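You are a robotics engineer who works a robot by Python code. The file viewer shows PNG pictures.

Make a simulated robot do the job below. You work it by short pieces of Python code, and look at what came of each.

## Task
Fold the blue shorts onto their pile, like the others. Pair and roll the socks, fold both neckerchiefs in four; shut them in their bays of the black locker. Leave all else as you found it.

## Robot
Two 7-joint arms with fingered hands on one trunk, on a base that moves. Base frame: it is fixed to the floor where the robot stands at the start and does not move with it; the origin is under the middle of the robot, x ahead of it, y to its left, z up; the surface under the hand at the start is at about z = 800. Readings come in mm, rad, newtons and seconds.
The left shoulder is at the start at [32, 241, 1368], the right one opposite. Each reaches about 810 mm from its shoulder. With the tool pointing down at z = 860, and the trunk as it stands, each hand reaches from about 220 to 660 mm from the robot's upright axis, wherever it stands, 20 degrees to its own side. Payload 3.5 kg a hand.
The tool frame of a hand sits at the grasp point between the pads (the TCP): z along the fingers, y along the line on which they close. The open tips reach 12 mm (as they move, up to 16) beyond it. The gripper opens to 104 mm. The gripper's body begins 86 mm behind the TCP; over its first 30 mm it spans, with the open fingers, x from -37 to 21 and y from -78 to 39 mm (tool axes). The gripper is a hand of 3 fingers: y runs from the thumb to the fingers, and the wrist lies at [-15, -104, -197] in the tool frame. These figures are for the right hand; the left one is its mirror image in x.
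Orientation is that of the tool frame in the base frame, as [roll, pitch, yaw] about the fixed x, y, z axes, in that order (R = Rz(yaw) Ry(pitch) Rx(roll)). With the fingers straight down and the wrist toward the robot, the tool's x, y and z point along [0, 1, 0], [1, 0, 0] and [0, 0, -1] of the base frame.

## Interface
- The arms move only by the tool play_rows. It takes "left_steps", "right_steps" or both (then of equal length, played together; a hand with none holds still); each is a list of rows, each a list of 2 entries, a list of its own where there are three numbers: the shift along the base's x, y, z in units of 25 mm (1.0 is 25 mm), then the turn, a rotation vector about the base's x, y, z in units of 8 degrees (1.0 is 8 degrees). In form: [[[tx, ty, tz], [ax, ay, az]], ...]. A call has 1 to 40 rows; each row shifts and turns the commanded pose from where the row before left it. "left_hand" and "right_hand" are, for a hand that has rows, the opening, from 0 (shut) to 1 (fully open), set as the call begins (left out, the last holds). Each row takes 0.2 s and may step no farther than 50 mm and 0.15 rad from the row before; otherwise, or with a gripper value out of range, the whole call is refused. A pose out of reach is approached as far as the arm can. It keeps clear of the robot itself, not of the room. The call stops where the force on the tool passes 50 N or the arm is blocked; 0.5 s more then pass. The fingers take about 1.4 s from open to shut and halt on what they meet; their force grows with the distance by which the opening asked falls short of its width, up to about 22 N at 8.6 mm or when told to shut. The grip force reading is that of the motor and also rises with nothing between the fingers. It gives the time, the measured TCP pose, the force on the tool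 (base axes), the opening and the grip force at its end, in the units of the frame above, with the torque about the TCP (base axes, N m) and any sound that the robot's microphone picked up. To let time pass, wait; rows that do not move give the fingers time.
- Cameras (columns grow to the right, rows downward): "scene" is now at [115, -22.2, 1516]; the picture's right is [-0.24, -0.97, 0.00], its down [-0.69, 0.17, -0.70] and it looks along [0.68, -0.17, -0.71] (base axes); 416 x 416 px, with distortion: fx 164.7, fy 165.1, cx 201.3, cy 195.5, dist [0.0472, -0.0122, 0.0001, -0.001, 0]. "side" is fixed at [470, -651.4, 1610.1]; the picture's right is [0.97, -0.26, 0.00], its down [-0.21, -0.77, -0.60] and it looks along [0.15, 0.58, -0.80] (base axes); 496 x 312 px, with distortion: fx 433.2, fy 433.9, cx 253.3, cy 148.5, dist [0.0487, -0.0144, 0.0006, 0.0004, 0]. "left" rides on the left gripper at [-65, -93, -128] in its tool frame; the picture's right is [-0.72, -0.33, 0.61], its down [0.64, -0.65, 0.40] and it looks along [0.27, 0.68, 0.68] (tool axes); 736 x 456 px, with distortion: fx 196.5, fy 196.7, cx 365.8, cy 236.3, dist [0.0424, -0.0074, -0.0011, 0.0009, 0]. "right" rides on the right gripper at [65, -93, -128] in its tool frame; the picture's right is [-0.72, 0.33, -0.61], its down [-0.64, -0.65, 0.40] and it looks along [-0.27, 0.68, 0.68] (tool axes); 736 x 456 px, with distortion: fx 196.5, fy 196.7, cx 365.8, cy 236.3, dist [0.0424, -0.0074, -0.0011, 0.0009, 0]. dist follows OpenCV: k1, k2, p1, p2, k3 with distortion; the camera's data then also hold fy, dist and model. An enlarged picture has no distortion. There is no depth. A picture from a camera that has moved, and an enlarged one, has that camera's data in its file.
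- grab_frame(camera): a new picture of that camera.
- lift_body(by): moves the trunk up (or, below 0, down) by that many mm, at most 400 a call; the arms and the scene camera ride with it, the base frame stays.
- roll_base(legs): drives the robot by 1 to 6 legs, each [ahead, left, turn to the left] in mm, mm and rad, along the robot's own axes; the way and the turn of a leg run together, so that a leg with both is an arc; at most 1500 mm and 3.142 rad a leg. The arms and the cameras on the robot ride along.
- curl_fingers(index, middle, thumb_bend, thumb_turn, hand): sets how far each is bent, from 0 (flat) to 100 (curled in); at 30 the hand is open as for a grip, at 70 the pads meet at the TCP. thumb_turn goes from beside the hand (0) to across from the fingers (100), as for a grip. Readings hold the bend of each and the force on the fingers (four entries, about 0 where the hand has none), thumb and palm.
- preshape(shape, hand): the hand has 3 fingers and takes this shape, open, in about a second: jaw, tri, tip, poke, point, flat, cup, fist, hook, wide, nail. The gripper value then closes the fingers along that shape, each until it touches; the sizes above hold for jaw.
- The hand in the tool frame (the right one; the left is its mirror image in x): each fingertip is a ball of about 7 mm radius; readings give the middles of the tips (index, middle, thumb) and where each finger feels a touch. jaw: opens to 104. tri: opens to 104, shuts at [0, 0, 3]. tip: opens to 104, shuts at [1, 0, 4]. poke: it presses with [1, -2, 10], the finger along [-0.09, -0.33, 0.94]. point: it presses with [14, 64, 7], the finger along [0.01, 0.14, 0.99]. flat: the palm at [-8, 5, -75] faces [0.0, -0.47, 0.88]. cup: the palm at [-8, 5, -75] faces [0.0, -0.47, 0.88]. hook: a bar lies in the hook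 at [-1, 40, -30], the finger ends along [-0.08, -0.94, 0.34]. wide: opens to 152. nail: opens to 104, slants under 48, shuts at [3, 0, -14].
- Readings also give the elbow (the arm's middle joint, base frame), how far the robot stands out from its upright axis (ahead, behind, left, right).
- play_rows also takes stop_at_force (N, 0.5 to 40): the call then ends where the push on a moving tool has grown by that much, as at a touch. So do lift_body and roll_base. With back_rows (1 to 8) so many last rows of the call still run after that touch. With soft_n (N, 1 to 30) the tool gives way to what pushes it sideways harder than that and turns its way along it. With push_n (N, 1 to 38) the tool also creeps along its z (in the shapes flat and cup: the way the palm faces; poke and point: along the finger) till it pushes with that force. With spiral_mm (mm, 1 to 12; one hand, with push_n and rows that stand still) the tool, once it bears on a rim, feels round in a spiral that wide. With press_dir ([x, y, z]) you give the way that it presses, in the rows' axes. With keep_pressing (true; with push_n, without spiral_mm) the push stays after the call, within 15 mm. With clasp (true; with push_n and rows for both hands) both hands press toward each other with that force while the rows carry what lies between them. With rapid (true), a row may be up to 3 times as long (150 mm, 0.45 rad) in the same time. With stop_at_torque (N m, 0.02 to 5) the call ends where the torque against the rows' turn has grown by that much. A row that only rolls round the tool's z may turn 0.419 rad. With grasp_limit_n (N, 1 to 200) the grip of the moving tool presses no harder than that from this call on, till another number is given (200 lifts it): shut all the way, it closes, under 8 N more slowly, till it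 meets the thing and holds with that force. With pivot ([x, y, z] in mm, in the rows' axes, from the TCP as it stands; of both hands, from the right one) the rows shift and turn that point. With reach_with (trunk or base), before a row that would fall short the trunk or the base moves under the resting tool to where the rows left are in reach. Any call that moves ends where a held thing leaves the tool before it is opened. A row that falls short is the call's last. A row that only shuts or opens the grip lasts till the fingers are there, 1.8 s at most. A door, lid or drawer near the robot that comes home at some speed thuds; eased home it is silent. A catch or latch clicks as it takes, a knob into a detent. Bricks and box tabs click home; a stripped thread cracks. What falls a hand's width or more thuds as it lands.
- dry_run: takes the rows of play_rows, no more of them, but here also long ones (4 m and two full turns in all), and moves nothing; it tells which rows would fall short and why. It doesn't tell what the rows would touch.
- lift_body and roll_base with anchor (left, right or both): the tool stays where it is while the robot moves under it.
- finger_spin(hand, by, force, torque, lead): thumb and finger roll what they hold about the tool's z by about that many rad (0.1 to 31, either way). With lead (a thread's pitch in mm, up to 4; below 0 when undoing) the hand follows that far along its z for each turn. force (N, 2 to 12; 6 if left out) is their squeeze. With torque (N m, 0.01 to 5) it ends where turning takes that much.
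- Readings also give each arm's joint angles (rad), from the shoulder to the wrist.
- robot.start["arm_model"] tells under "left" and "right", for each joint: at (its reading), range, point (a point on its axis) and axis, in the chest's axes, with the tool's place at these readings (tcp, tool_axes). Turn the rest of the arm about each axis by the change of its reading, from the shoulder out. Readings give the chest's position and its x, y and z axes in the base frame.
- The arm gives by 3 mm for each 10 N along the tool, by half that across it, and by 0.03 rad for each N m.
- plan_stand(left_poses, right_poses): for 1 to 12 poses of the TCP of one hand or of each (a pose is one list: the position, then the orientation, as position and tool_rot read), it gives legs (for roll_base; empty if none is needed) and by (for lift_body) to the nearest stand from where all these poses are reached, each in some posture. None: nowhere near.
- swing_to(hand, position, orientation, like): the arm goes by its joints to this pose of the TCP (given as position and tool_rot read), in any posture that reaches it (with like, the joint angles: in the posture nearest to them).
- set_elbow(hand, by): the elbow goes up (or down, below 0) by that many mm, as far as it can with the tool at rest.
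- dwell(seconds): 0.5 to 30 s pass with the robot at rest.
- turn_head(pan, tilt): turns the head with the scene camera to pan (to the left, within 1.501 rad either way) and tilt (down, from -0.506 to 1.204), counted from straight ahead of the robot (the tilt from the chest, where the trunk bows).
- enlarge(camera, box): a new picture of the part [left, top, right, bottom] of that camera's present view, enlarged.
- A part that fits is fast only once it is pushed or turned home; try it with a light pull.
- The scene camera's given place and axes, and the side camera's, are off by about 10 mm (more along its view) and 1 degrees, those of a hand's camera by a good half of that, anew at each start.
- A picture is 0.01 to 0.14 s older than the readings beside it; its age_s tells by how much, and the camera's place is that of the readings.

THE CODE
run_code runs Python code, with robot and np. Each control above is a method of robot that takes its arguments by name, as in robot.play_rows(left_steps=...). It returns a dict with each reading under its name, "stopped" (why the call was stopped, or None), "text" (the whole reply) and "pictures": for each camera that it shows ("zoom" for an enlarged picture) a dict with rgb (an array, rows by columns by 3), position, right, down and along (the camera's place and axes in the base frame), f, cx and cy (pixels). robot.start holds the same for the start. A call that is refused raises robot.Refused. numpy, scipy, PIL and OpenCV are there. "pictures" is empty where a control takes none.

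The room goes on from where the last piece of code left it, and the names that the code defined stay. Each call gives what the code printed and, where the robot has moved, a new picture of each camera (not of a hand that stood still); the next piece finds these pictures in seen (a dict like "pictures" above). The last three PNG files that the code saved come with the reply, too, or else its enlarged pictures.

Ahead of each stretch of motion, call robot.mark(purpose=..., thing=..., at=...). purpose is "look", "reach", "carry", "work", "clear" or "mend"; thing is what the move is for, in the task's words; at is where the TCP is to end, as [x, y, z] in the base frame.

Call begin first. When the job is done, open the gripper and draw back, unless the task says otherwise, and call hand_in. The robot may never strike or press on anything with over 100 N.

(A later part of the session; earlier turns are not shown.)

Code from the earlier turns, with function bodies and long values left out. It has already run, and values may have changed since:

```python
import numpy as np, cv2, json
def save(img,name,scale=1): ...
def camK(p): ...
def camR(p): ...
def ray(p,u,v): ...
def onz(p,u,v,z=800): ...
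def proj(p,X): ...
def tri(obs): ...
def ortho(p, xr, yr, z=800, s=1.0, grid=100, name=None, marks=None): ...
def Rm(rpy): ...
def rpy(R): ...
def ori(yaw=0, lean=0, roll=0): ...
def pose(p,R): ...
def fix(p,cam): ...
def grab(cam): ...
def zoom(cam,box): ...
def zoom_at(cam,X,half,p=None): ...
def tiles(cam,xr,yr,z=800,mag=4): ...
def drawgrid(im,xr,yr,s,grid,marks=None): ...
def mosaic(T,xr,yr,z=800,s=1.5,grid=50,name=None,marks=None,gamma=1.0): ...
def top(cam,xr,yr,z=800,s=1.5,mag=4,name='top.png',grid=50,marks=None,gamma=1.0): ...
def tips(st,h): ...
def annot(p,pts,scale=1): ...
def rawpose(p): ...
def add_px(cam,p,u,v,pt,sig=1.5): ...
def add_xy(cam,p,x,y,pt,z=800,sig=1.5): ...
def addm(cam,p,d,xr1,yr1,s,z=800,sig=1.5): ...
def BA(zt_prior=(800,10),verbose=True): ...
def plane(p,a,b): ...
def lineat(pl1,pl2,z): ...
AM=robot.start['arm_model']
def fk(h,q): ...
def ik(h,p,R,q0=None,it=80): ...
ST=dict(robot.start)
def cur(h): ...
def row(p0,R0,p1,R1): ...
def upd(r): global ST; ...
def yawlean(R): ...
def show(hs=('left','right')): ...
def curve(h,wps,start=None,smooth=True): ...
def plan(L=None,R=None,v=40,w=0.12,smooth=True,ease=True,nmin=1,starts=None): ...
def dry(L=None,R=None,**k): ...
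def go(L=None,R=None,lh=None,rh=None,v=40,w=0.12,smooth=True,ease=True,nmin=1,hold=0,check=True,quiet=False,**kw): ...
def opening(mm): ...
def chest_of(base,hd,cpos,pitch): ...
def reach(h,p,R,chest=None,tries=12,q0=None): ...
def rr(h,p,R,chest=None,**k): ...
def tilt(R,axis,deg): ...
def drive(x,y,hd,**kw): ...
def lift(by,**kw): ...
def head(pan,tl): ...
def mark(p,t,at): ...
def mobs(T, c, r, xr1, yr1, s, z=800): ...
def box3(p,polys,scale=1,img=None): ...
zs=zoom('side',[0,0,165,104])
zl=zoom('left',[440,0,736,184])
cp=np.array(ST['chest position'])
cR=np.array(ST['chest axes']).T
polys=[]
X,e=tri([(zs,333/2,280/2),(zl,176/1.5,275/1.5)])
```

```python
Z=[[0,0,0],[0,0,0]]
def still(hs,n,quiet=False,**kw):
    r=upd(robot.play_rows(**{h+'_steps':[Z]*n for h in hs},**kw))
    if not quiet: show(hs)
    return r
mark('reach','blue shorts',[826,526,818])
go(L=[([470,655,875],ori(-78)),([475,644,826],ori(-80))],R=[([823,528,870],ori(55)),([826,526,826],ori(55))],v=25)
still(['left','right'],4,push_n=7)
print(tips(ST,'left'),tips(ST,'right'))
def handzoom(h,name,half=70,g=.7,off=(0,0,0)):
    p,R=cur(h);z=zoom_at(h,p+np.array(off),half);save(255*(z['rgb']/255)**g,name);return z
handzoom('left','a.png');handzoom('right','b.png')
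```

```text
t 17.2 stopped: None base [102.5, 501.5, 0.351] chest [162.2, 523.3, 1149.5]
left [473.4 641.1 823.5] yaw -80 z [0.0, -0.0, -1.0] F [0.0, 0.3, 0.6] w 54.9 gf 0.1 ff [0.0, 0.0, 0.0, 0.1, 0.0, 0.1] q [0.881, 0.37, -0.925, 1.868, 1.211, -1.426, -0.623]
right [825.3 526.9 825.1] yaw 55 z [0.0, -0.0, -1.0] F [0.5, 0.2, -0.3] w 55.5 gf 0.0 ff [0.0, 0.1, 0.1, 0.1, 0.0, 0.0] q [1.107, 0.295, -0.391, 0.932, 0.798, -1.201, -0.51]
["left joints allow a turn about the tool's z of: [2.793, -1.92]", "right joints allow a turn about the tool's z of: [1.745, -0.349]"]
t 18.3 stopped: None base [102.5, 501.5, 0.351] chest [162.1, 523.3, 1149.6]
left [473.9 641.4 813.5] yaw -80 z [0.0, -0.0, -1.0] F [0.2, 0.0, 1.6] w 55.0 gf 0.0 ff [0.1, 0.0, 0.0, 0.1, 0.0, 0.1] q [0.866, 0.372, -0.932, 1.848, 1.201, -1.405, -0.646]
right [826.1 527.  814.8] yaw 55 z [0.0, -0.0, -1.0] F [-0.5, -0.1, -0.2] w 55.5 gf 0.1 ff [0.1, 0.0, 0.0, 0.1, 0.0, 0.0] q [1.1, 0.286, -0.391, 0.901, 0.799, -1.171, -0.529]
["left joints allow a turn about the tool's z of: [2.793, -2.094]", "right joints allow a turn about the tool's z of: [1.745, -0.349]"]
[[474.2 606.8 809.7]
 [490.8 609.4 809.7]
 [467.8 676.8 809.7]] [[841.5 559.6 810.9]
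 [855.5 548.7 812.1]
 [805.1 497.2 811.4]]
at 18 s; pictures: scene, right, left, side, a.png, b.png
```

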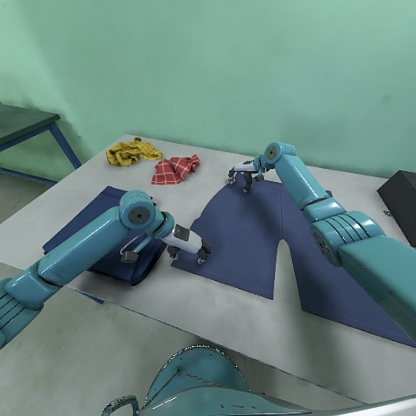

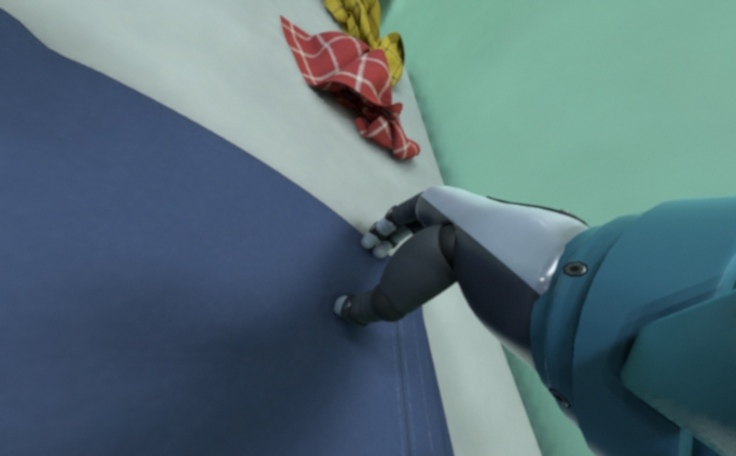

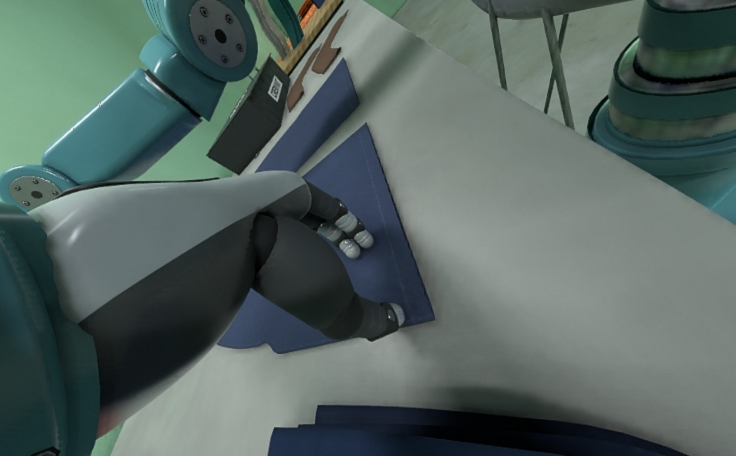

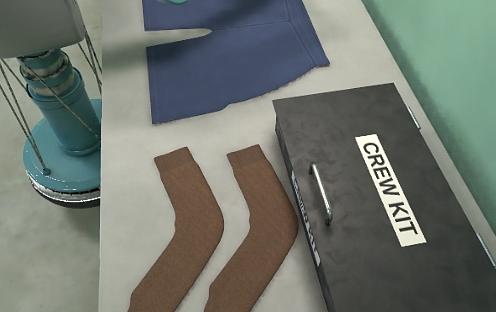

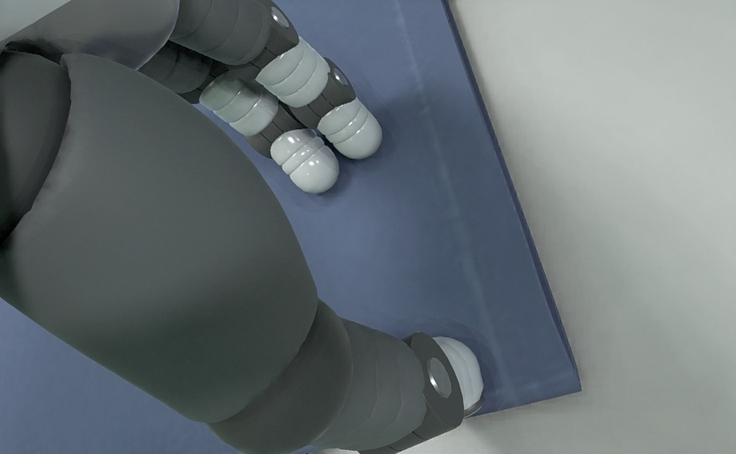

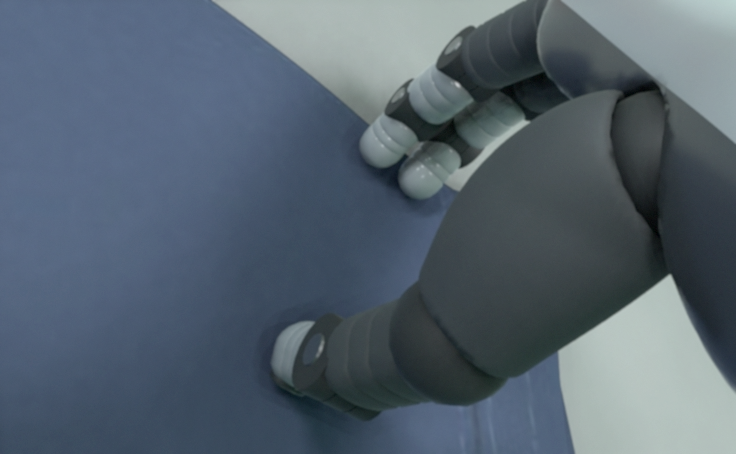

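```python
mark('work','blue shorts',[826,526,812])
still(['left','right'],5,push_n=7)
if min(ST['left_ft_force'][2],ST['right_ft_force'][2])>4.5:
    still(['left','right'],8,push_n=7,left_hand=0,right_hand=0,grasp_limit_n=7)
print(ST['left_fingertips'],ST['right_fingertips'])
handzoom('left','a.png');handzoom('right','b.png')
```

```text
t 19.8 stopped: None base [102.5, 501.5, 0.351] chest [163.8, 523.9, 1149.7]
left [473.6 641.8 813. ] yaw -80 z [0.01, -0.01, -1.0] F [-0.3, 0.6, 6.9] w 56.2 gf 0.1 ff [0.0, 0.0, 0.0, 0.0, 0.0, 0.0] q [0.862, 0.375, -0.93, 1.848, 1.204, -1.398, -0.653]
right [827.6 526.9 813.4] yaw 55 z [0.01, 0.0, -1.0] F [-0.1, -0.3, 7.6] w 55.9 gf 0.2 ff [0.1, 0.0, 0.1, 0.0, 0.0, 0.0] q [1.096, 0.286, -0.389, 0.901, 0.799, -1.162, -0.532]
["left joints allow a turn about the tool's z of: [2.793, -2.094]", "right joints allow a turn about the tool's z of: [1.745, -0.349]"]
t 21.9 stopped: None base [102.5, 501.5, 0.351] chest [163.7, 523.6, 1149.7]
left [474.2 640.8 814.1] yaw -80 z [0.01, -0.0, -1.0] F [1.7, -1.8, 7.3] w 10.4 gf 0.1 ff [0.1, 0.0, 0.0, 0.0, 0.1, 0.0] q [0.864, 0.37, -0.932, 1.848, 1.199, -1.4, -0.649]
right [827.2 527.4 813.9] yaw 55 z [0.0, 0.0, -1.0] F [-2.2, -0.1, 6.6] w 8.3 gf 0.0 ff [0.0, 0.1, 0.1, 0.0, 0.0, 0.0] q [1.101, 0.283, -0.391, 0.894, 0.799, -1.168, -0.531]
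["left joints allow a turn about the tool's z of: [2.793, -2.094]", "right joints allow a turn about the tool's z of: [1.745, -0.349]"]
[[-6.2, 19.2, 4.5], [11.1, 11.5, 5.8], [-0.8, -12.3, 3.9]] [[5.9, 5.6, 4.9], [-10.7, 7.3, 4.0], [1.1, -21.4, 3.6]]
at 22 s; pictures: scene, right, left, side, a.png, b.png
```

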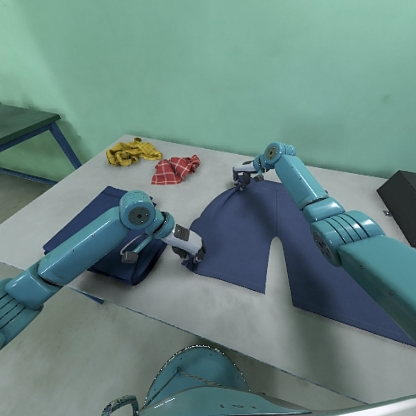

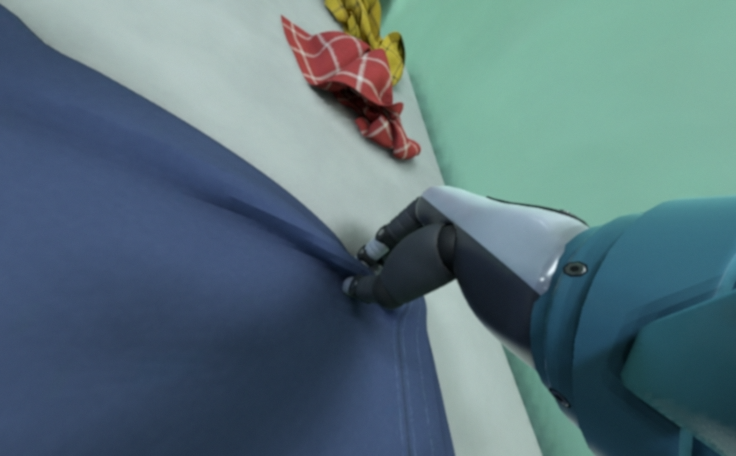

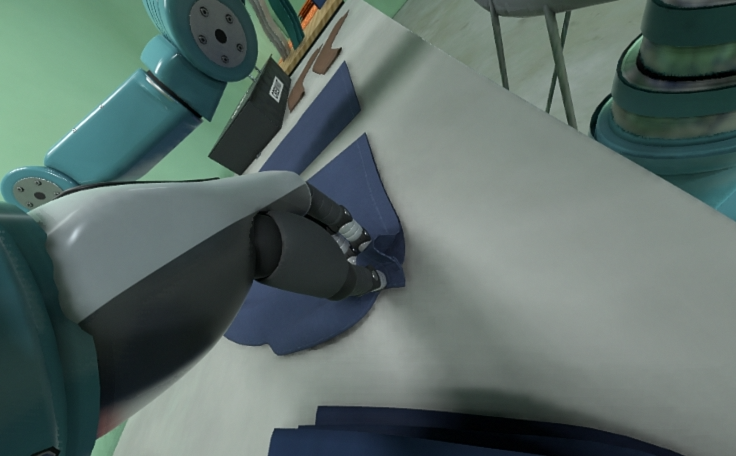

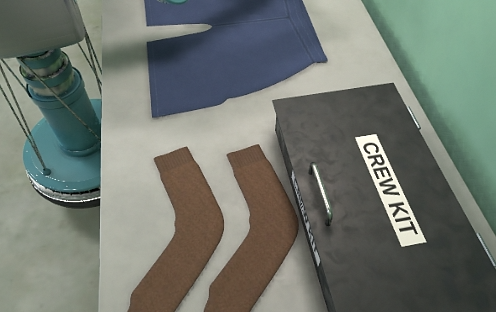

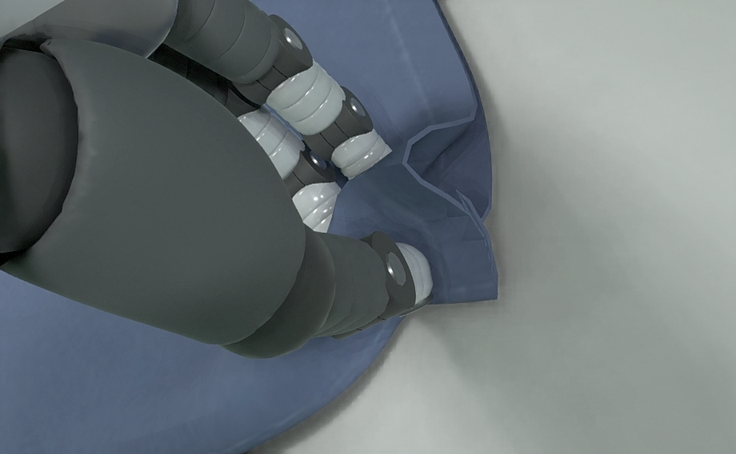

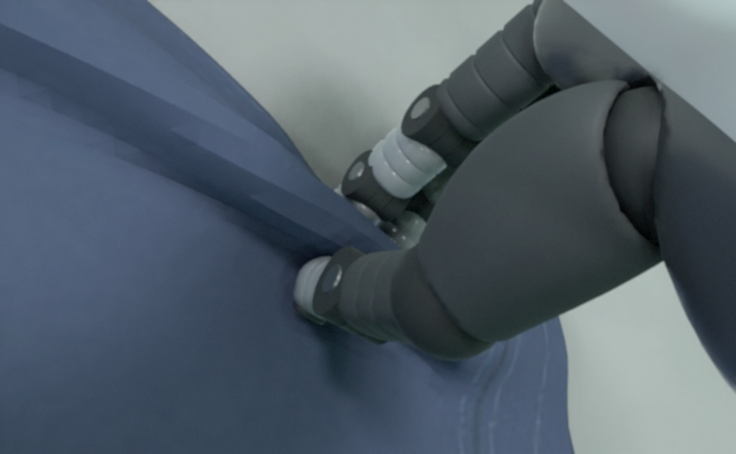

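```python
still(['left','right'],4,push_n=5,left_hand=0,right_hand=0,grasp_limit_n=200)
print(ST['left_fingertips'],ST['right_fingertips'])
handzoom('left','a.png');handzoom('right','b.png')
T4=top('scene',(280,1000),(0,850),z=806,s=1.3,mag=3,name='c.png')
```

```text
t 24.3 stopped: None base [102.5, 501.5, 0.351] chest [164.0, 523.7, 1149.6]
left [476.1 640.6 814.7] yaw -80 z [0.01, -0.0, -1.0] F [1.9, -0.1, 3.6] w 0.0 gf 21.6 ff [0.0, 0.1, 0.0, 0.1, 0.1, 0.1] q [0.866, 0.372, -0.932, 1.852, 1.199, -1.403, -0.646]
right [825.9 525.5 813.7] yaw 55 z [-0.0, -0.0, -1.0] F [-2.9, -0.1, 5.0] w 0.0 gf 22.4 ff [0.1, 0.1, 0.1, 0.1, 0.0, 0.0] q [1.098, 0.286, -0.391, 0.901, 0.799, -1.171, -0.529]
["left joints allow a turn about the tool's z of: [2.793, -2.094]", "right joints allow a turn about the tool's z of: [1.745, -0.349]"]
[[-7.2, 14.9, 2.9], [12.0, 12.2, 5.2], [0.1, -2.3, 4.3]] [[6.3, 0.7, 2.5], [-12.9, 0.0, 2.5], [1.0, -15.3, 2.8]]
at 24 s; pictures: scene, left, side, a.png, b.png, c.png
```

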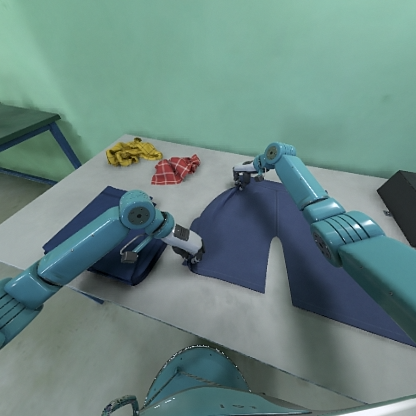

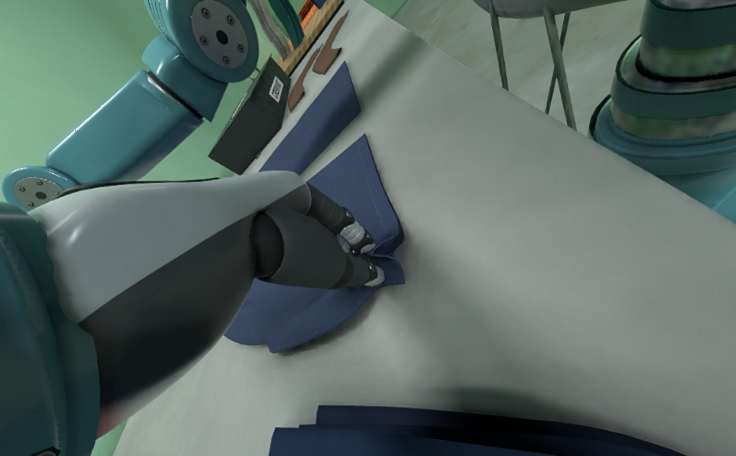

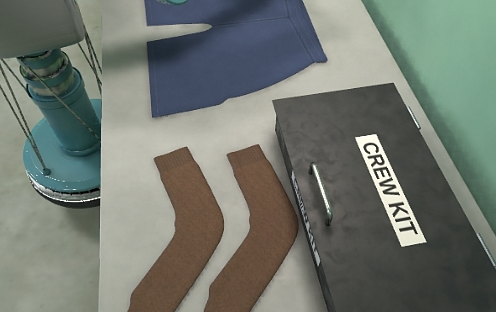

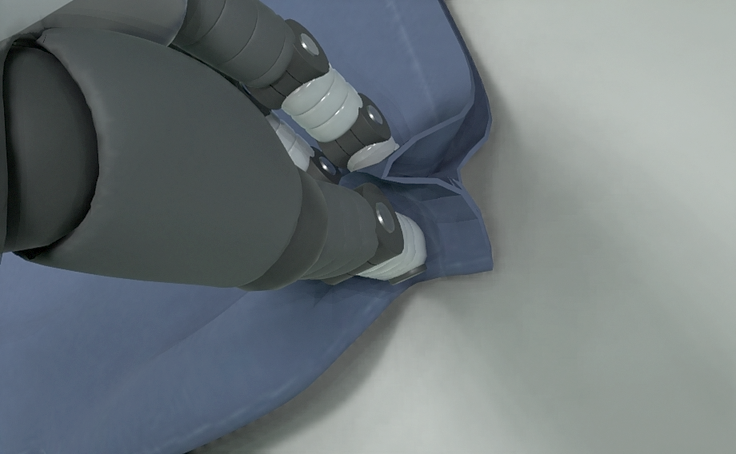

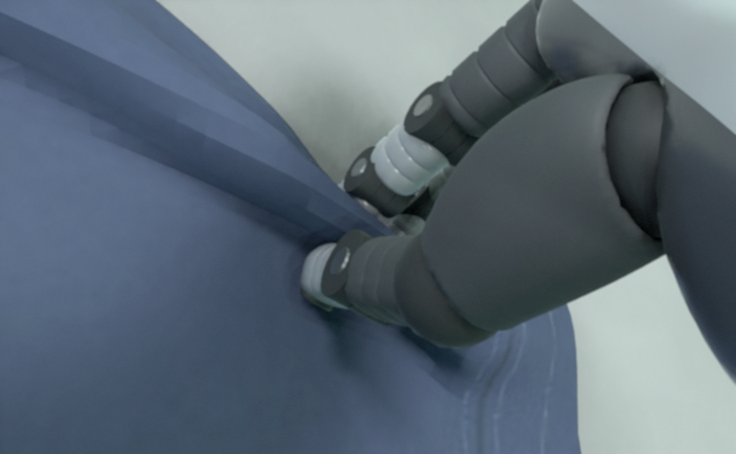

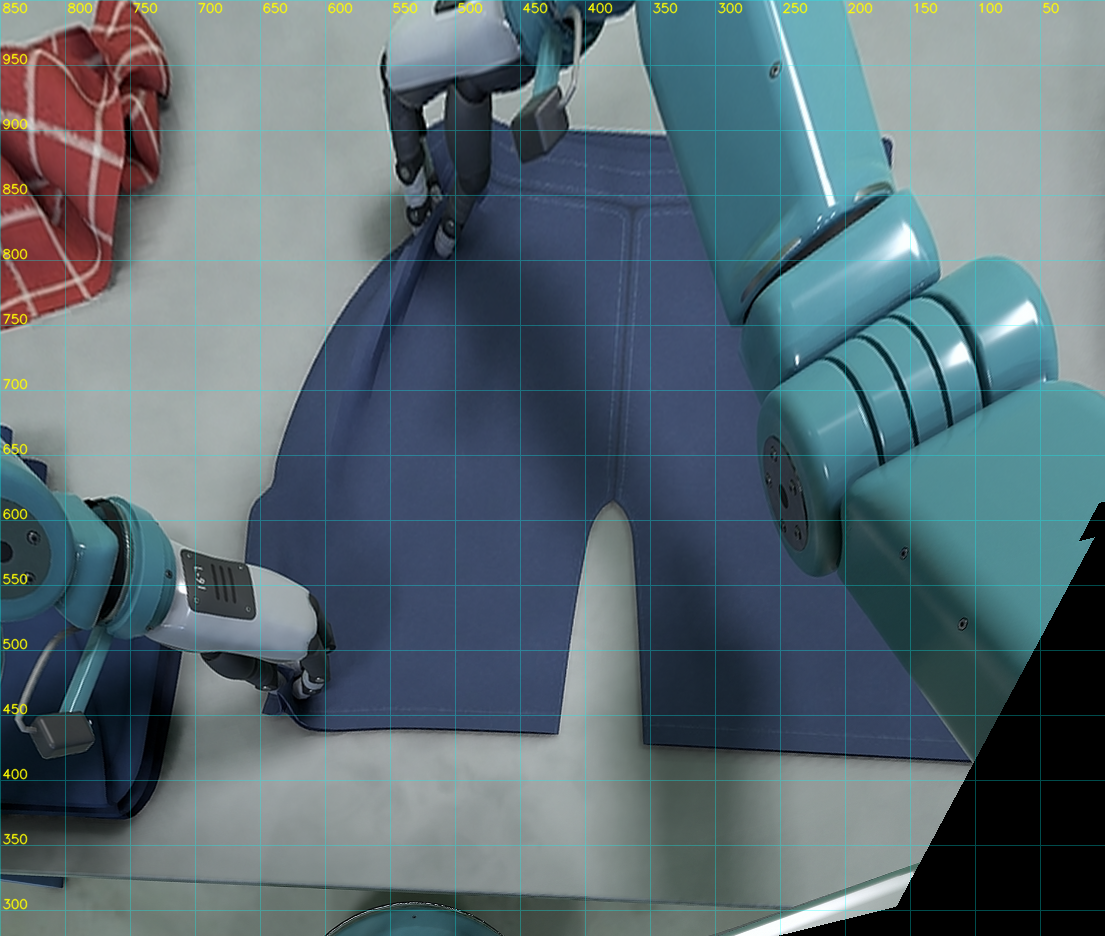

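```python
c0=np.array([614,379,806.]);dd=np.array([1,-.057,0]);dd/=np.linalg.norm(dd);nn=np.array([-dd[1],dd[0],0]);ZZ=np.array([0,0,1.])
def arc(s,r,a,k=1.0,z0=8): 
    a=np.radians(a);return c0+s*dd+r*np.cos(a)*nn+ZZ*(z0+k*r*np.sin(a))
pL,RL=cur('left');pR,RR=cur('right')
sL,rL=(pL-c0)@dd,(pL-c0)@nn;sR,rR=(pR-c0)@dd,(pR-c0)@nn;print(sL,rL,sR,rR)
def FL(a,t,yw=-80,k=.85): return (arc(sL,rL-6,a,k),tilt(ori(yw),dd,t))
def FR(a,t,yw=55,k=.85): return (arc(sR-4,rR-6,a,k),tilt(ori(yw),dd,t))
print(FL(90,20)[1][:,2])
ch2=chest_of((120,270),0,(63.5,0,1149.5),10.2)
for t in (0,20):
  for ch in (None,ch2):
    rr('left',*FL(90,t),ch);rr('right',*FR(90,t),ch)
for t in (30,45):
    p,R=FL(175,t);rr('left',p,R,ch2);p,R=FR(172,t*.7);rr('right',p,R,ch2)
dry(L=[FL(20,0),FL(45,0),FL(70,0),FL(90,5)],R=[FR(20,0),FR(45,0),FR(70,5),FR(90,10)])
```

```text
-152.56356147565947 253.32850157426552 203.21963741263565 158.32131558914253
[ 0.   0.3 -0.9]
left [ 461.7  387.7 1024.2] err 0 mm 0 deg q [1.43, -0.37, -1.07, 1.57, 1.21, -1.52, 0.0] elbow [ 392.  722. 1074.]
right [812.9 367.7 943.5] err 0 mm 0 deg q [1.08, 0.65, -0.2, 1.27, 1.03, -1.57, -0.53] elbow [ 523.  210. 1017.]
left [ 461.7  387.7 1024.2] err 0 mm 0 deg q [1.11, 0.65, -0.48, 2.39, 1.61, -1.73, 0.08] elbow [ 418.  682. 1019.]
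right [812.9 367.7 943.5] err 34 mm 0 deg q [1.67, -0.18, -1.39, 0.5, 1.57, -0.96, -0.36] elbow [ 474.  164. 1140.]
left [ 461.7  387.7 1024.2] err 24 mm 6 deg q [2.04, -0.37, -1.45, 1.37, 1.7, -1.27, 0.09] elbow [ 362.  708. 1289.]
right [812.9 367.7 943.5] err 0 mm 0 deg q [0.93, 0.66, -0.01, 1.23, 1.29, -1.43, -0.64] elbow [502. 194. 993.]
left [ 461.7  387.7 1024.2] err 0 mm 0 deg q [1.39, 0.49, -0.77, 2.32, 1.58, -1.97, 0.24] elbow [ 468.  636. 1068.]
right [812.9 367.7 943.5] err 5 mm 1 deg q [1.56, -0.29, -0.31, 0.2, 1.03, -0.94, -0.81] elbow [ 490.  124. 1120.]
left [447.7 141.7 832.3] err 0 mm 0 deg q [1.06, -0.28, -1.31, 1.56, 0.7, -1.83, 0.13] elbow [425. 401. 971.]
right [804.3 217.1 832. ] err 0 mm 0 deg q [1.21, 0.02, -0.3, 0.54, 1.17, -1.09, -1.01] elbow [ 476.   30. 1015.]
left [447.7 141.7 832.3] err 16 mm 2 deg q [1.43, -0.37, -1.64, 1.36, 1.15, -1.71, 0.31] elbow [ 444.  374. 1023.]
right [804.3 217.1 832. ] err 0 mm 0 deg q [1.27, 0.02, -0.18, 0.28, 1.36, -1.08, -1.27] elbow [ 484.   30. 1033.]
11 rows: every row is in reach
at 24 s; pictures: scene, side
```

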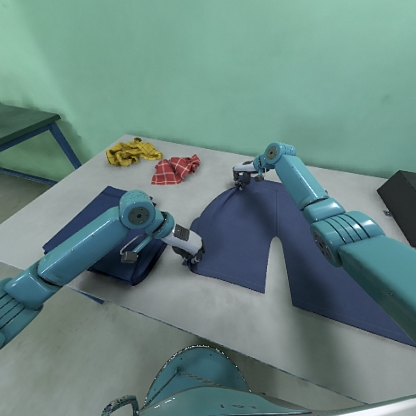

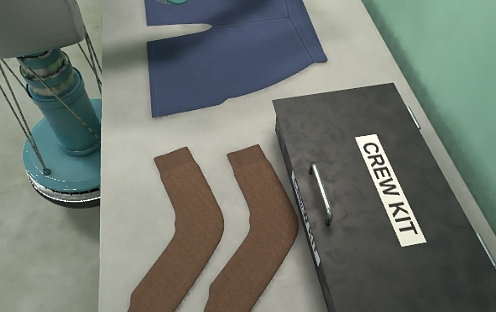

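```python
def feas(h,p,R,ch,q0):
    q,ep,er,el=reach(h,p,R,ch,tries=3,q0=q0);lo,hi=np.array(AM[h]['range']).T
    m=np.minimum(q-lo,hi-q); return (ep+4*er),q
qL=[1.2,0,-1,1.8,1.2,-1.7,0];qR=[1.1,.3,-.3,.9,1,-1.3,-.6]
for hd in (0,6,12):
  for by in (230,270,310):
    bx=(298+.05*(by-100))-40-(135*np.cos(np.radians(hd))+130*np.sin(np.radians(hd)))
    ch=chest_of((bx,by),hd,(63.5,0,1149.5),10.2);o=[]
    for a,tl_,tr_ in((100,5,10),(140,20,20),(174,30,25)):
        e,q=feas('left',*FL(a,tl_),ch,qL);e2,q2=feas('right',*FR(a,tr_,50),ch,qR)
        o.append('L%.0f(%.2f,%.2f) R%.0f(%.2f)'%(e,q[1],q[5],e2,q2[3]))
    print(hd,round(bx),by,o)
dry(L=[FL(20,0),FL(45,0),FL(70,0),FL(100,5)],R=[FR(20,0),FR(45,0),FR(70,5,52),FR(100,10,50)])
```

```text
0 130 230 ['L0(0.55,-1.87) R6(0.20)', 'L0(0.05,-1.93) R0(0.83)', 'L0(-0.13,-1.80) R0(0.70)']
0 132 270 ['L0(0.42,-1.88) R0(0.58)', 'L0(-0.06,-1.90) R0(0.92)', 'L0(-0.25,-1.76) R0(0.77)']
0 134 310 ['L0(0.29,-1.89) R0(0.78)', 'L0(-0.18,-1.86) R0(0.97)', 'L1(-0.37,-1.56) R0(0.79)']
6 117 230 ['L0(0.43,-1.85) R0(0.56)', 'L0(-0.04,-1.88) R0(0.97)', 'L0(-0.23,-1.74) R0(0.85)']
6 119 270 ['L0(0.31,-1.85) R0(0.79)', 'L0(-0.15,-1.84) R0(1.03)', 'L0(-0.36,-1.70) R0(0.89)']
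6 121 310 ['L0(0.20,-1.85) R0(0.93)', 'L0(-0.27,-1.81) R0(1.08)', 'L80(-0.37,-1.73) R0(0.91)']
12 105 230 ['L0(0.32,-1.83) R0(0.79)', 'L0(-0.14,-1.82) R0(1.09)', 'L0(-0.34,-1.69) R0(0.97)']
12 107 270 ['L0(0.21,-1.82) R0(0.95)', 'L0(-0.25,-1.79) R0(1.14)', 'L69(-0.37,-1.40) R0(1.00)']
12 109 310 ['L0(0.10,-1.81) R0(1.06)', 'L0(-0.37,-1.75) R0(1.17)', 'L150(-0.37,-1.71) R0(1.01)']
12 rows: every row is in reach
at 24 s; pictures: scene, side
```

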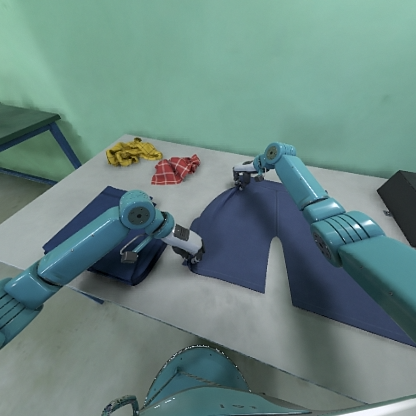

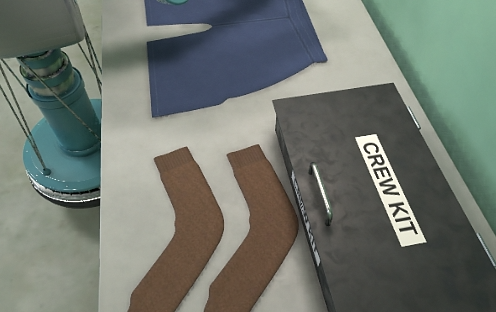

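```python
mark('work','blue shorts',FR(100,10,50)[0])
go(L=[FL(15,0),FL(45,0)],R=[FR(15,0),FR(45,0)],v=22)
```

```text
t 26.8 stopped: None base [102.5, 501.5, 0.351] chest [163.0, 523.9, 1149.3]
left [469.9 562.9 960.1] yaw -80 z [-0.01, 0.01, -1.0] F [1.1, -0.9, 0.3] w 0.0 gf 21.9 ff [0.0, 0.1, 0.0, 0.0, 0.1, 0.0] q [1.232, 0.148, -0.974, 1.92, 1.34, -1.557, -0.211]
right [819.8 476.6 902.4] yaw 55 z [0.01, -0.0, -1.0] F [-0.9, 0.2, -0.5] w 0.0 gf 22.0 ff [0.0, 0.0, 0.1, 0.0, 0.1, 0.1] q [1.121, 0.431, -0.33, 1.169, 0.867, -1.424, -0.452]
["left joints allow a turn about the tool's z of: [2.793, -2.967]", "right joints allow a turn about the tool's z of: [2.269, -0.524]"]
at 27 s; pictures: scene, right, left, side
```

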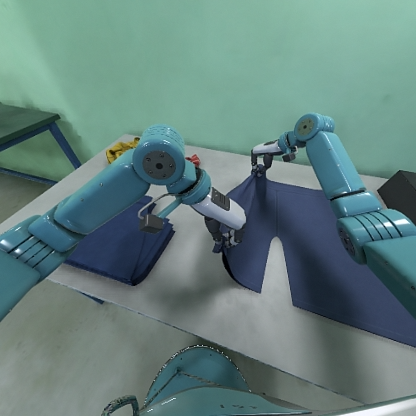

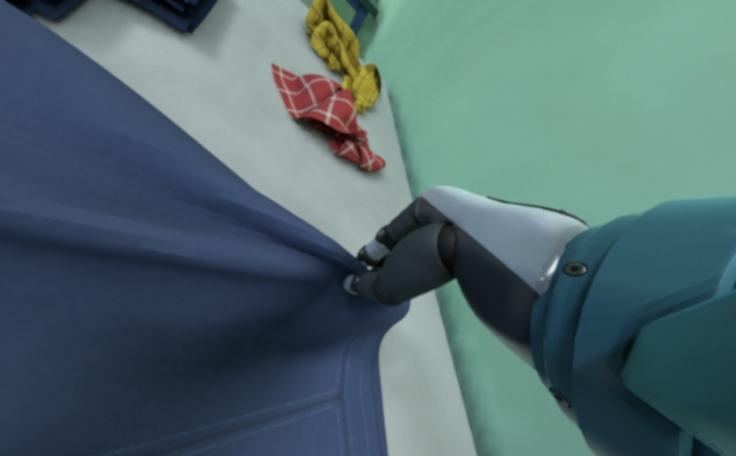

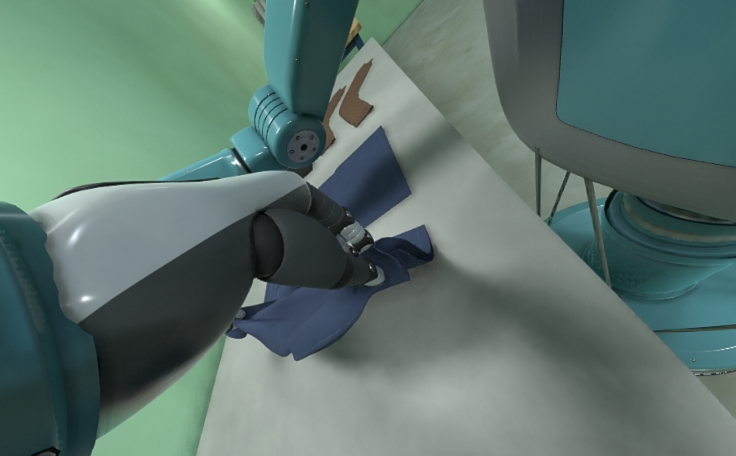

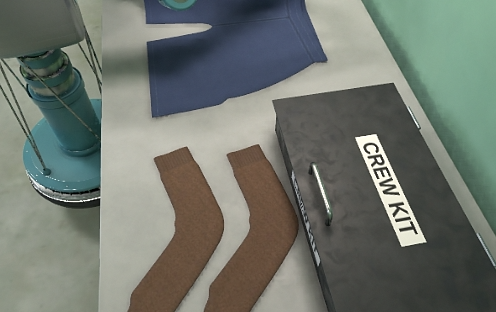

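```python
go(L=[FL(72,0,k=.9),FL(100,3,k=.92)],R=[FR(72,5,52,k=.88),FR(100,10,50,k=.88)],v=22)
drive(121,245,4,anchor='both')
show()
```

```text
t 30.6 stopped: None base [102.5, 501.5, 0.351] chest [162.4, 523.7, 1150.7]
left [ 460.9  344.9 1039.5] yaw -80 z [-0.0, 0.05, -1.0] F [1.2, -0.6, -0.6] w 0.0 gf 21.8 ff [0.0, 0.0, 0.1, 0.0, 0.1, 0.1] q [1.922, -0.401, -1.398, 1.368, 1.676, -1.107, 0.044]
right [811.8 340.9 944.9] yaw 50 z [0.0, 0.18, -0.98] F [-0.6, 0.2, -0.9] w 0.0 gf 21.9 ff [0.0, 0.1, 0.0, 0.0, 0.0, 0.0] q [0.969, 0.684, -0.038, 1.272, 1.127, -1.51, -0.531]
["left joints allow a turn about the tool's z of: [0.175, -0.524]", "right joints allow a turn about the tool's z of: [1.571, -0.698]"]
leg [-35.6, -255.55, -0.28] took 5.9
t 36.5 stopped: None base [123.3, 243.3, 0.057] chest [186.4, 248.8, 1149.2]
left [ 461.4  341.7 1037.2] yaw -81 z [0.0, 0.05, -1.0] F [0.4, -0.3, -0.6] w 0.0 gf 22.1 ff [0.0, 0.0, 0.0, 0.0, 0.1, 0.0] q [1.836, 0.82, -1.29, 2.311, 1.805, -1.183, 0.063]
right [813.1 335.1 945. ] yaw 49 z [0.01, 0.18, -0.98] F [0.4, 0.5, -0.8] w 0.0 gf 22.3 ff [0.1, 0.1, 0.0, 0.2, 0.0, 0.1] q [1.449, -0.18, -0.475, 0.583, 0.799, -1.112, -0.391]
at 36 s; pictures: scene, right, left, side
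```

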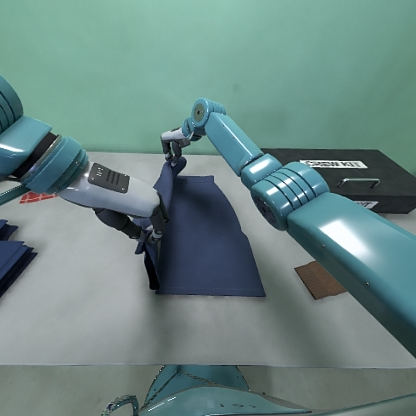

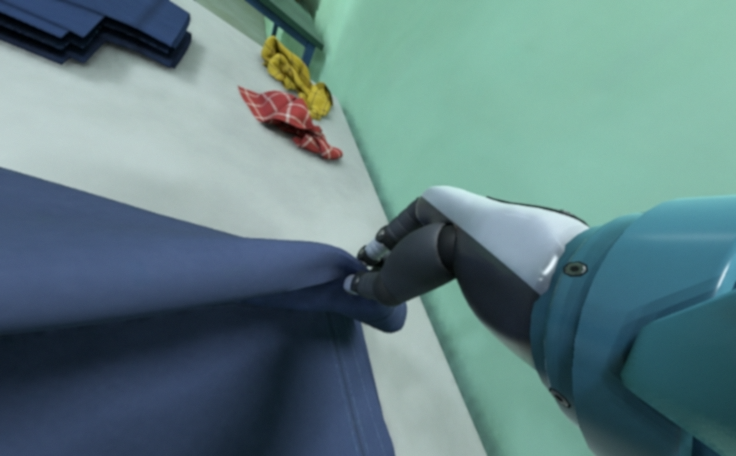

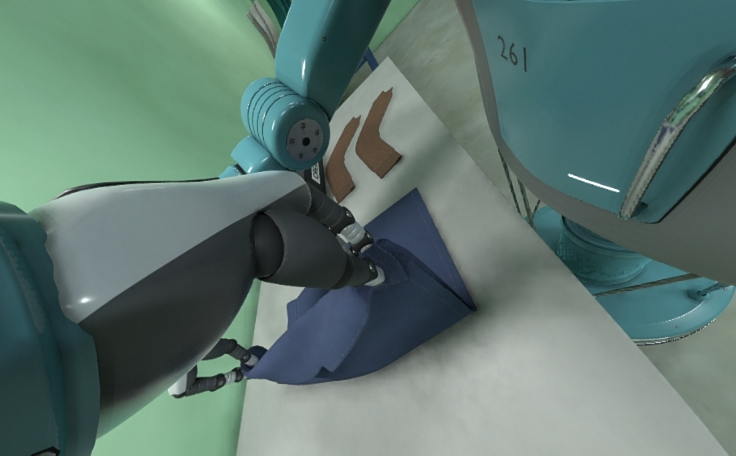

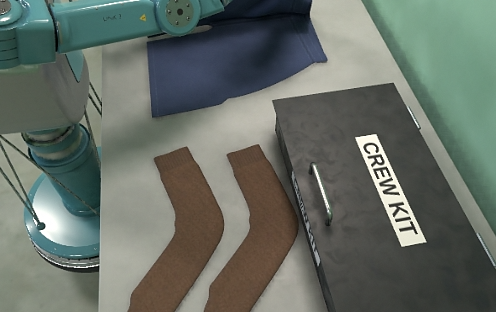

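```python
T4=top('scene',(350,1000),(-50,600),z=806,s=1.4,mag=3,name='a.png',gamma=.7)
z=zoom('left',[200,170,520,400]);save(255*(z['rgb']/255)**.6,'b.png',1.3)
z=zoom('scene',[110,140,280,310]);save(255*(z['rgb']/255)**.6,'c.png',2)
```

```text
at 38 s; pictures: a.png, b.png, c.png
```

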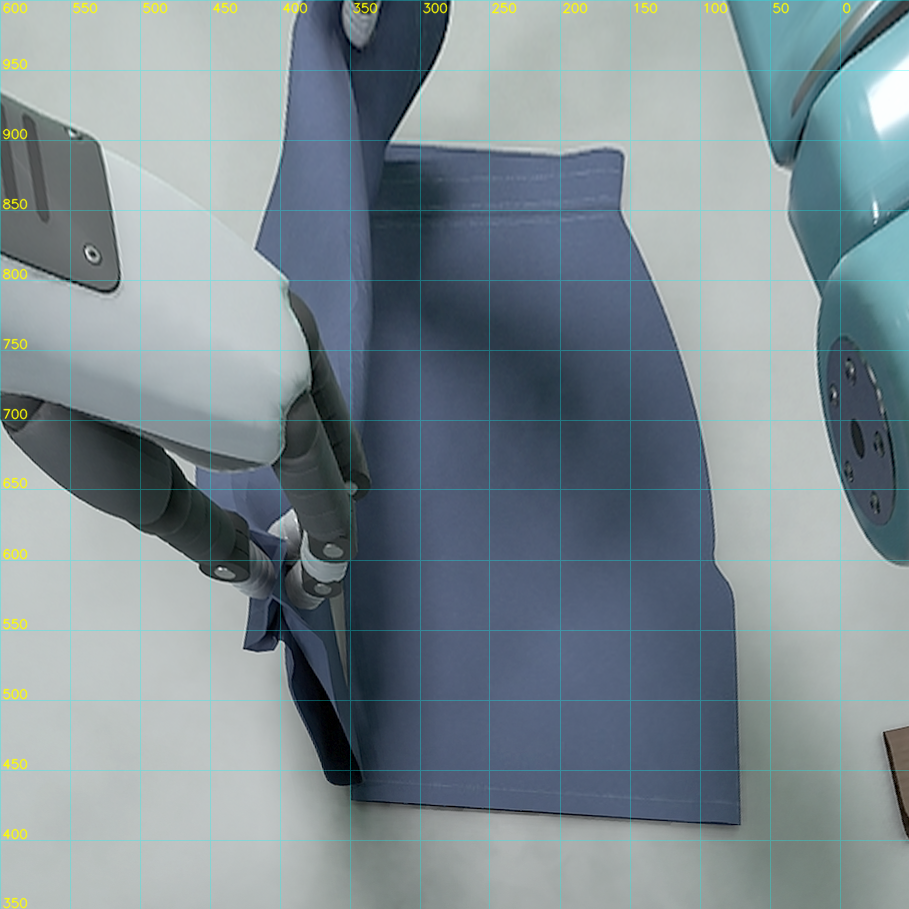

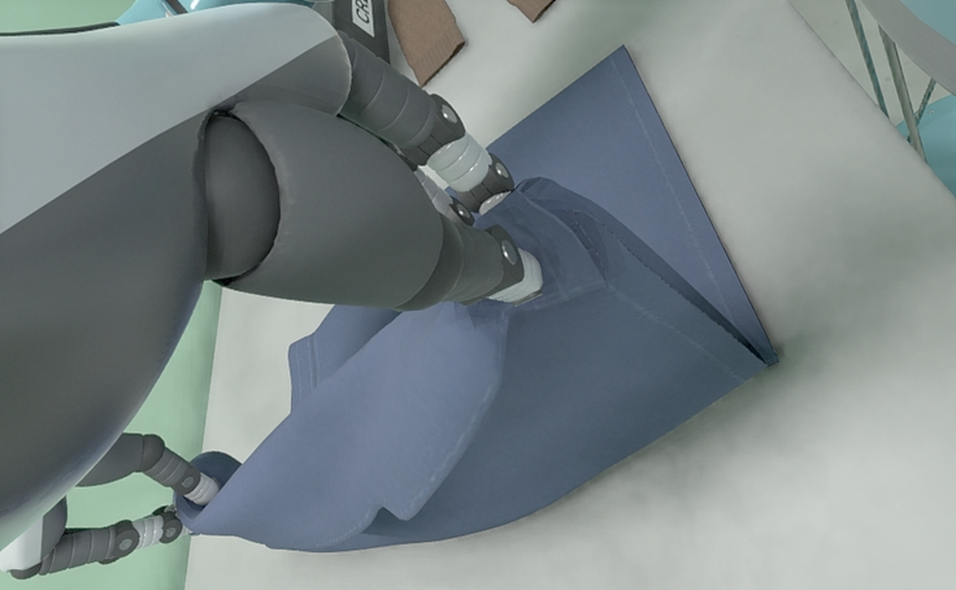

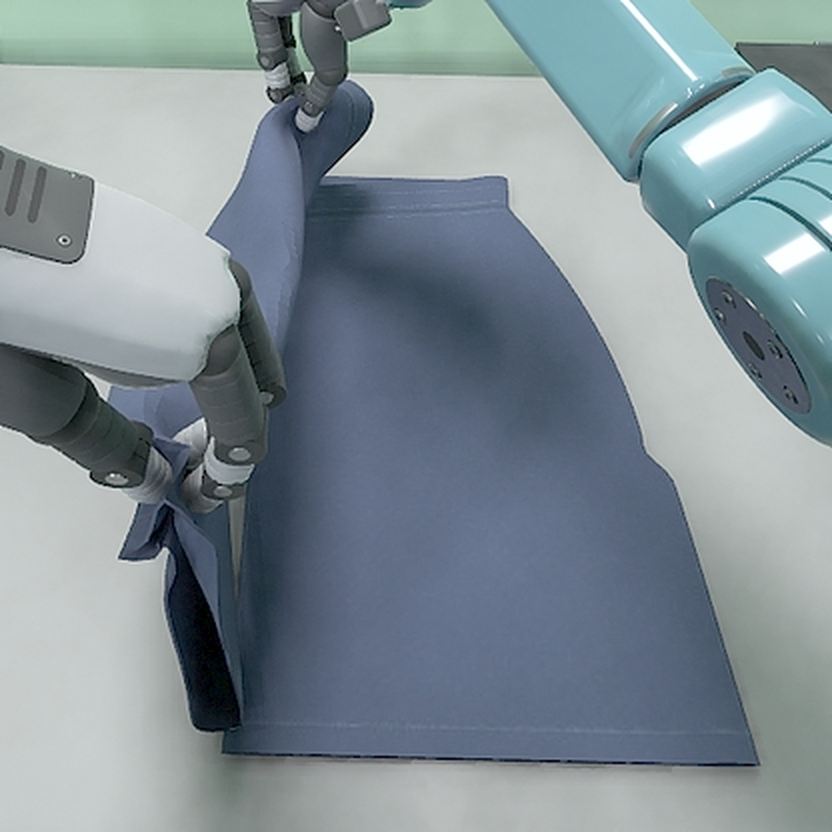

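```python
c0=np.array([614,372,806.])
for tl_,tr_ in((30,25),(40,30),(50,35)):
    Lp=[FL(125,tl_*.4,k=.88),FL(150,tl_*.8),FL(175,tl_)];Rp=[FR(125,tr_*.6,50),FR(150,tr_*.9,50),FR(173,tr_,50)]
    dry(L=Lp,R=Rp,v=22)
    q,ep,er,el=reach('right',*Rp[-1]);print(el,Rp[-1][0]+Rp[-1][1]@[-15,-104,-197],Rp[-1][0]+Rp[-1][1]@[65,-93,-128],Lp[-1][0],Rp[-1][0])
```

```text
16 rows: every row is in reach
[468.1   0.2 971.5] [744.7  45.9 969.3] [691.8 129.6 930.7] [447.7 134.7 832.3] [804.3 209.7 829.8]
16 rows: every row is in reach
[466.5  -0.6 969.2] [744.   34.4 954.2] [691.4 121.1 922.8] [447.7 134.7 832.3] [804.3 209.7 829.8]
16 rows: left hand would fall short: row 14, 15, 16 (row 14: joint 2 at its end (1 is at the shoulder); short by 16.0 mm and 0.035 rad; no clear posture reaches the last pose from here; it does with the base 0.0 mm ahead and -100.0 to the left; it does with the tool turned by [-0.506, -0.052, -0.087] rad about the base axes; with reach_with the robot looks for a place from which the rows are in reach)
[466.   -0.5 968.6] [743.5  24.3 938.2] [690.9 113.4 914.2] [447.7 134.7 832.3] [804.3 209.7 829.8]
at 38 s; pictures: scene, side
```

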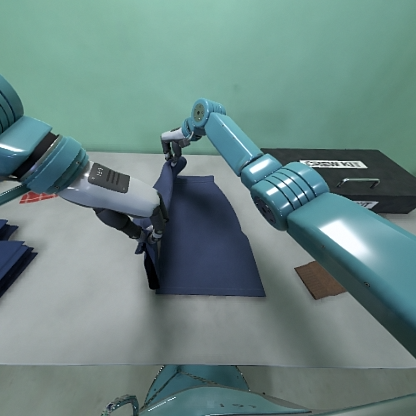

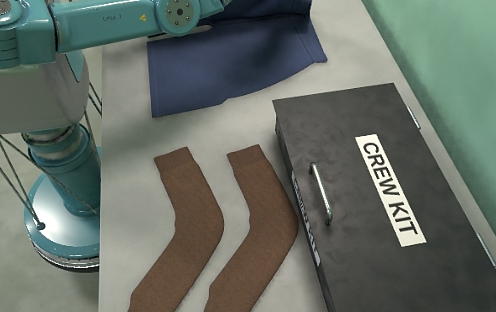

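```python
Lp=[FL(125,13,k=.88),FL(150,26),FL(175,33)];Rp=[FR(125,15,50),FR(150,22,50),FR(173,25,50)]
mark('work','blue shorts',Rp[-1][0])
go(L=Lp,R=Rp,v=22)
print(ST['left_elbow'],ST['right_elbow'])
z=zoom('scene',[110,140,300,330]);save(255*(z['rgb']/255)**.6,'c.png',2)
```

```text
t 41.2 stopped: None base [123.3, 243.3, 0.057] chest [186.1, 248.8, 1149.4]
left [445.  136.1 833.7] yaw -77 z [0.03, 0.55, -0.84] F [1.4, 0.2, 0.8] w 0.0 gf 21.7 ff [0.1, 0.0, 0.1, 0.0, 0.0, 0.1] q [1.447, -0.281, -1.635, 1.546, 1.133, -1.552, 0.34]
right [804.6 209.1 832.7] yaw 47 z [0.02, 0.42, -0.91] F [0.3, -0.5, 0.8] w 0.0 gf 22.2 ff [0.0, 0.1, 0.0, 0.0, 0.0, 0.0] q [1.061, 0.152, -0.386, 0.836, 1.23, -1.025, -0.761]
["left joints allow a turn about the tool's z of: [0.873, -0.698]", "right joints allow a turn about the tool's z of: [1.047, -0.175]"]
[466.2, 395.1, 1058.5] [472.1, -7.4, 976.4]
at 41 s; pictures: scene, right, left, side, c.png
```

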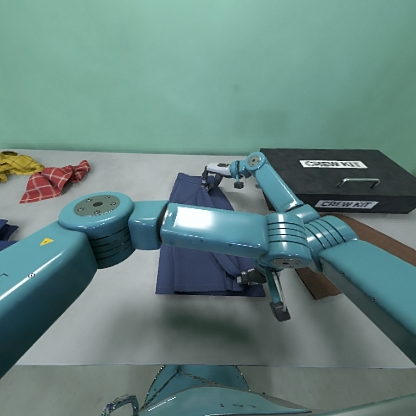

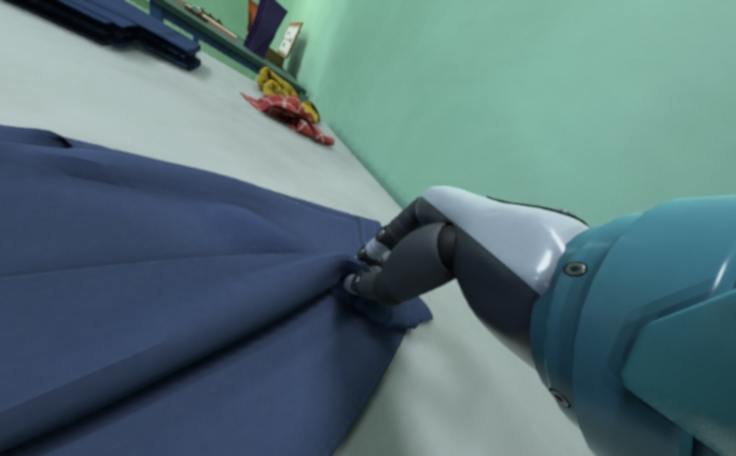

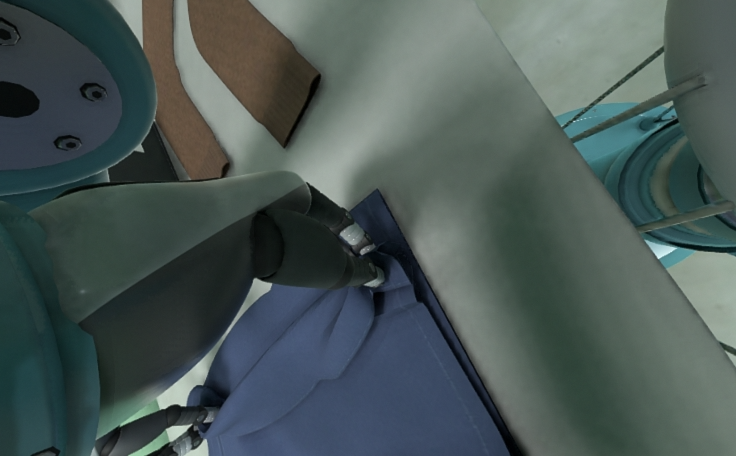

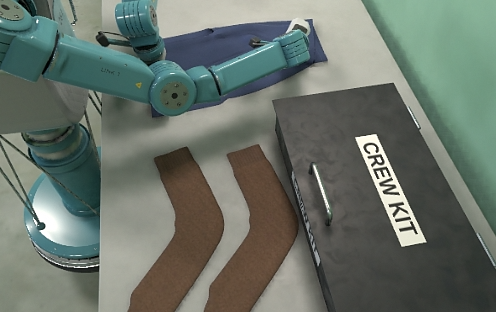

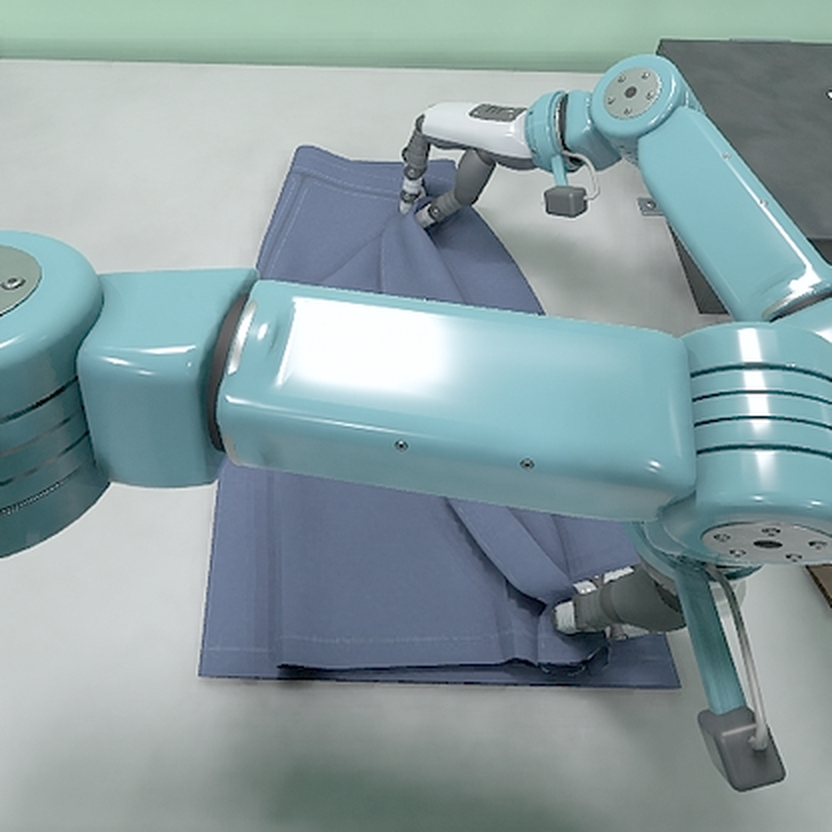

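```python
pL,RL=cur('left');pR,RR=cur('right')
mark('clear','blue shorts',pR+[0,-10,20])
go(L=[(pL+[0,-8,14],RL)],R=[(pR+[0,-8,12],RR)],lh=opening(50),rh=opening(50),nmin=5,hold=2)
z=zoom('scene',[110,140,300,330]);save(255*(z['rgb']/255)**.6,'c.png',2)
```

```text
t 42.8 stopped: None base [123.2, 243.3, 0.057] chest [186.1, 248.9, 1149.3]
left [447.6 128.1 846.5] yaw -77 z [0.03, 0.54, -0.84] F [-0.5, -0.4, 0.1] w 49.2 gf 0.1 ff [0.0, 0.1, 0.0, 0.0, 0.1, 0.0] q [1.466, -0.312, -1.609, 1.518, 1.152, -1.573, 0.333]
right [804.5 202.3 842.2] yaw 47 z [0.02, 0.42, -0.91] F [0.1, -0.3, 1.3] w 50.0 gf 0.0 ff [0.1, 0.0, 0.0, 0.1, 0.0, 0.0] q [1.066, 0.171, -0.382, 0.871, 1.229, -1.051, -0.733]
["left joints allow a turn about the tool's z of: [0.698, -0.698]", "right joints allow a turn about the tool's z of: [1.047, -0.175]"]
at 43 s; pictures: scene, right, left, side, c.png
```

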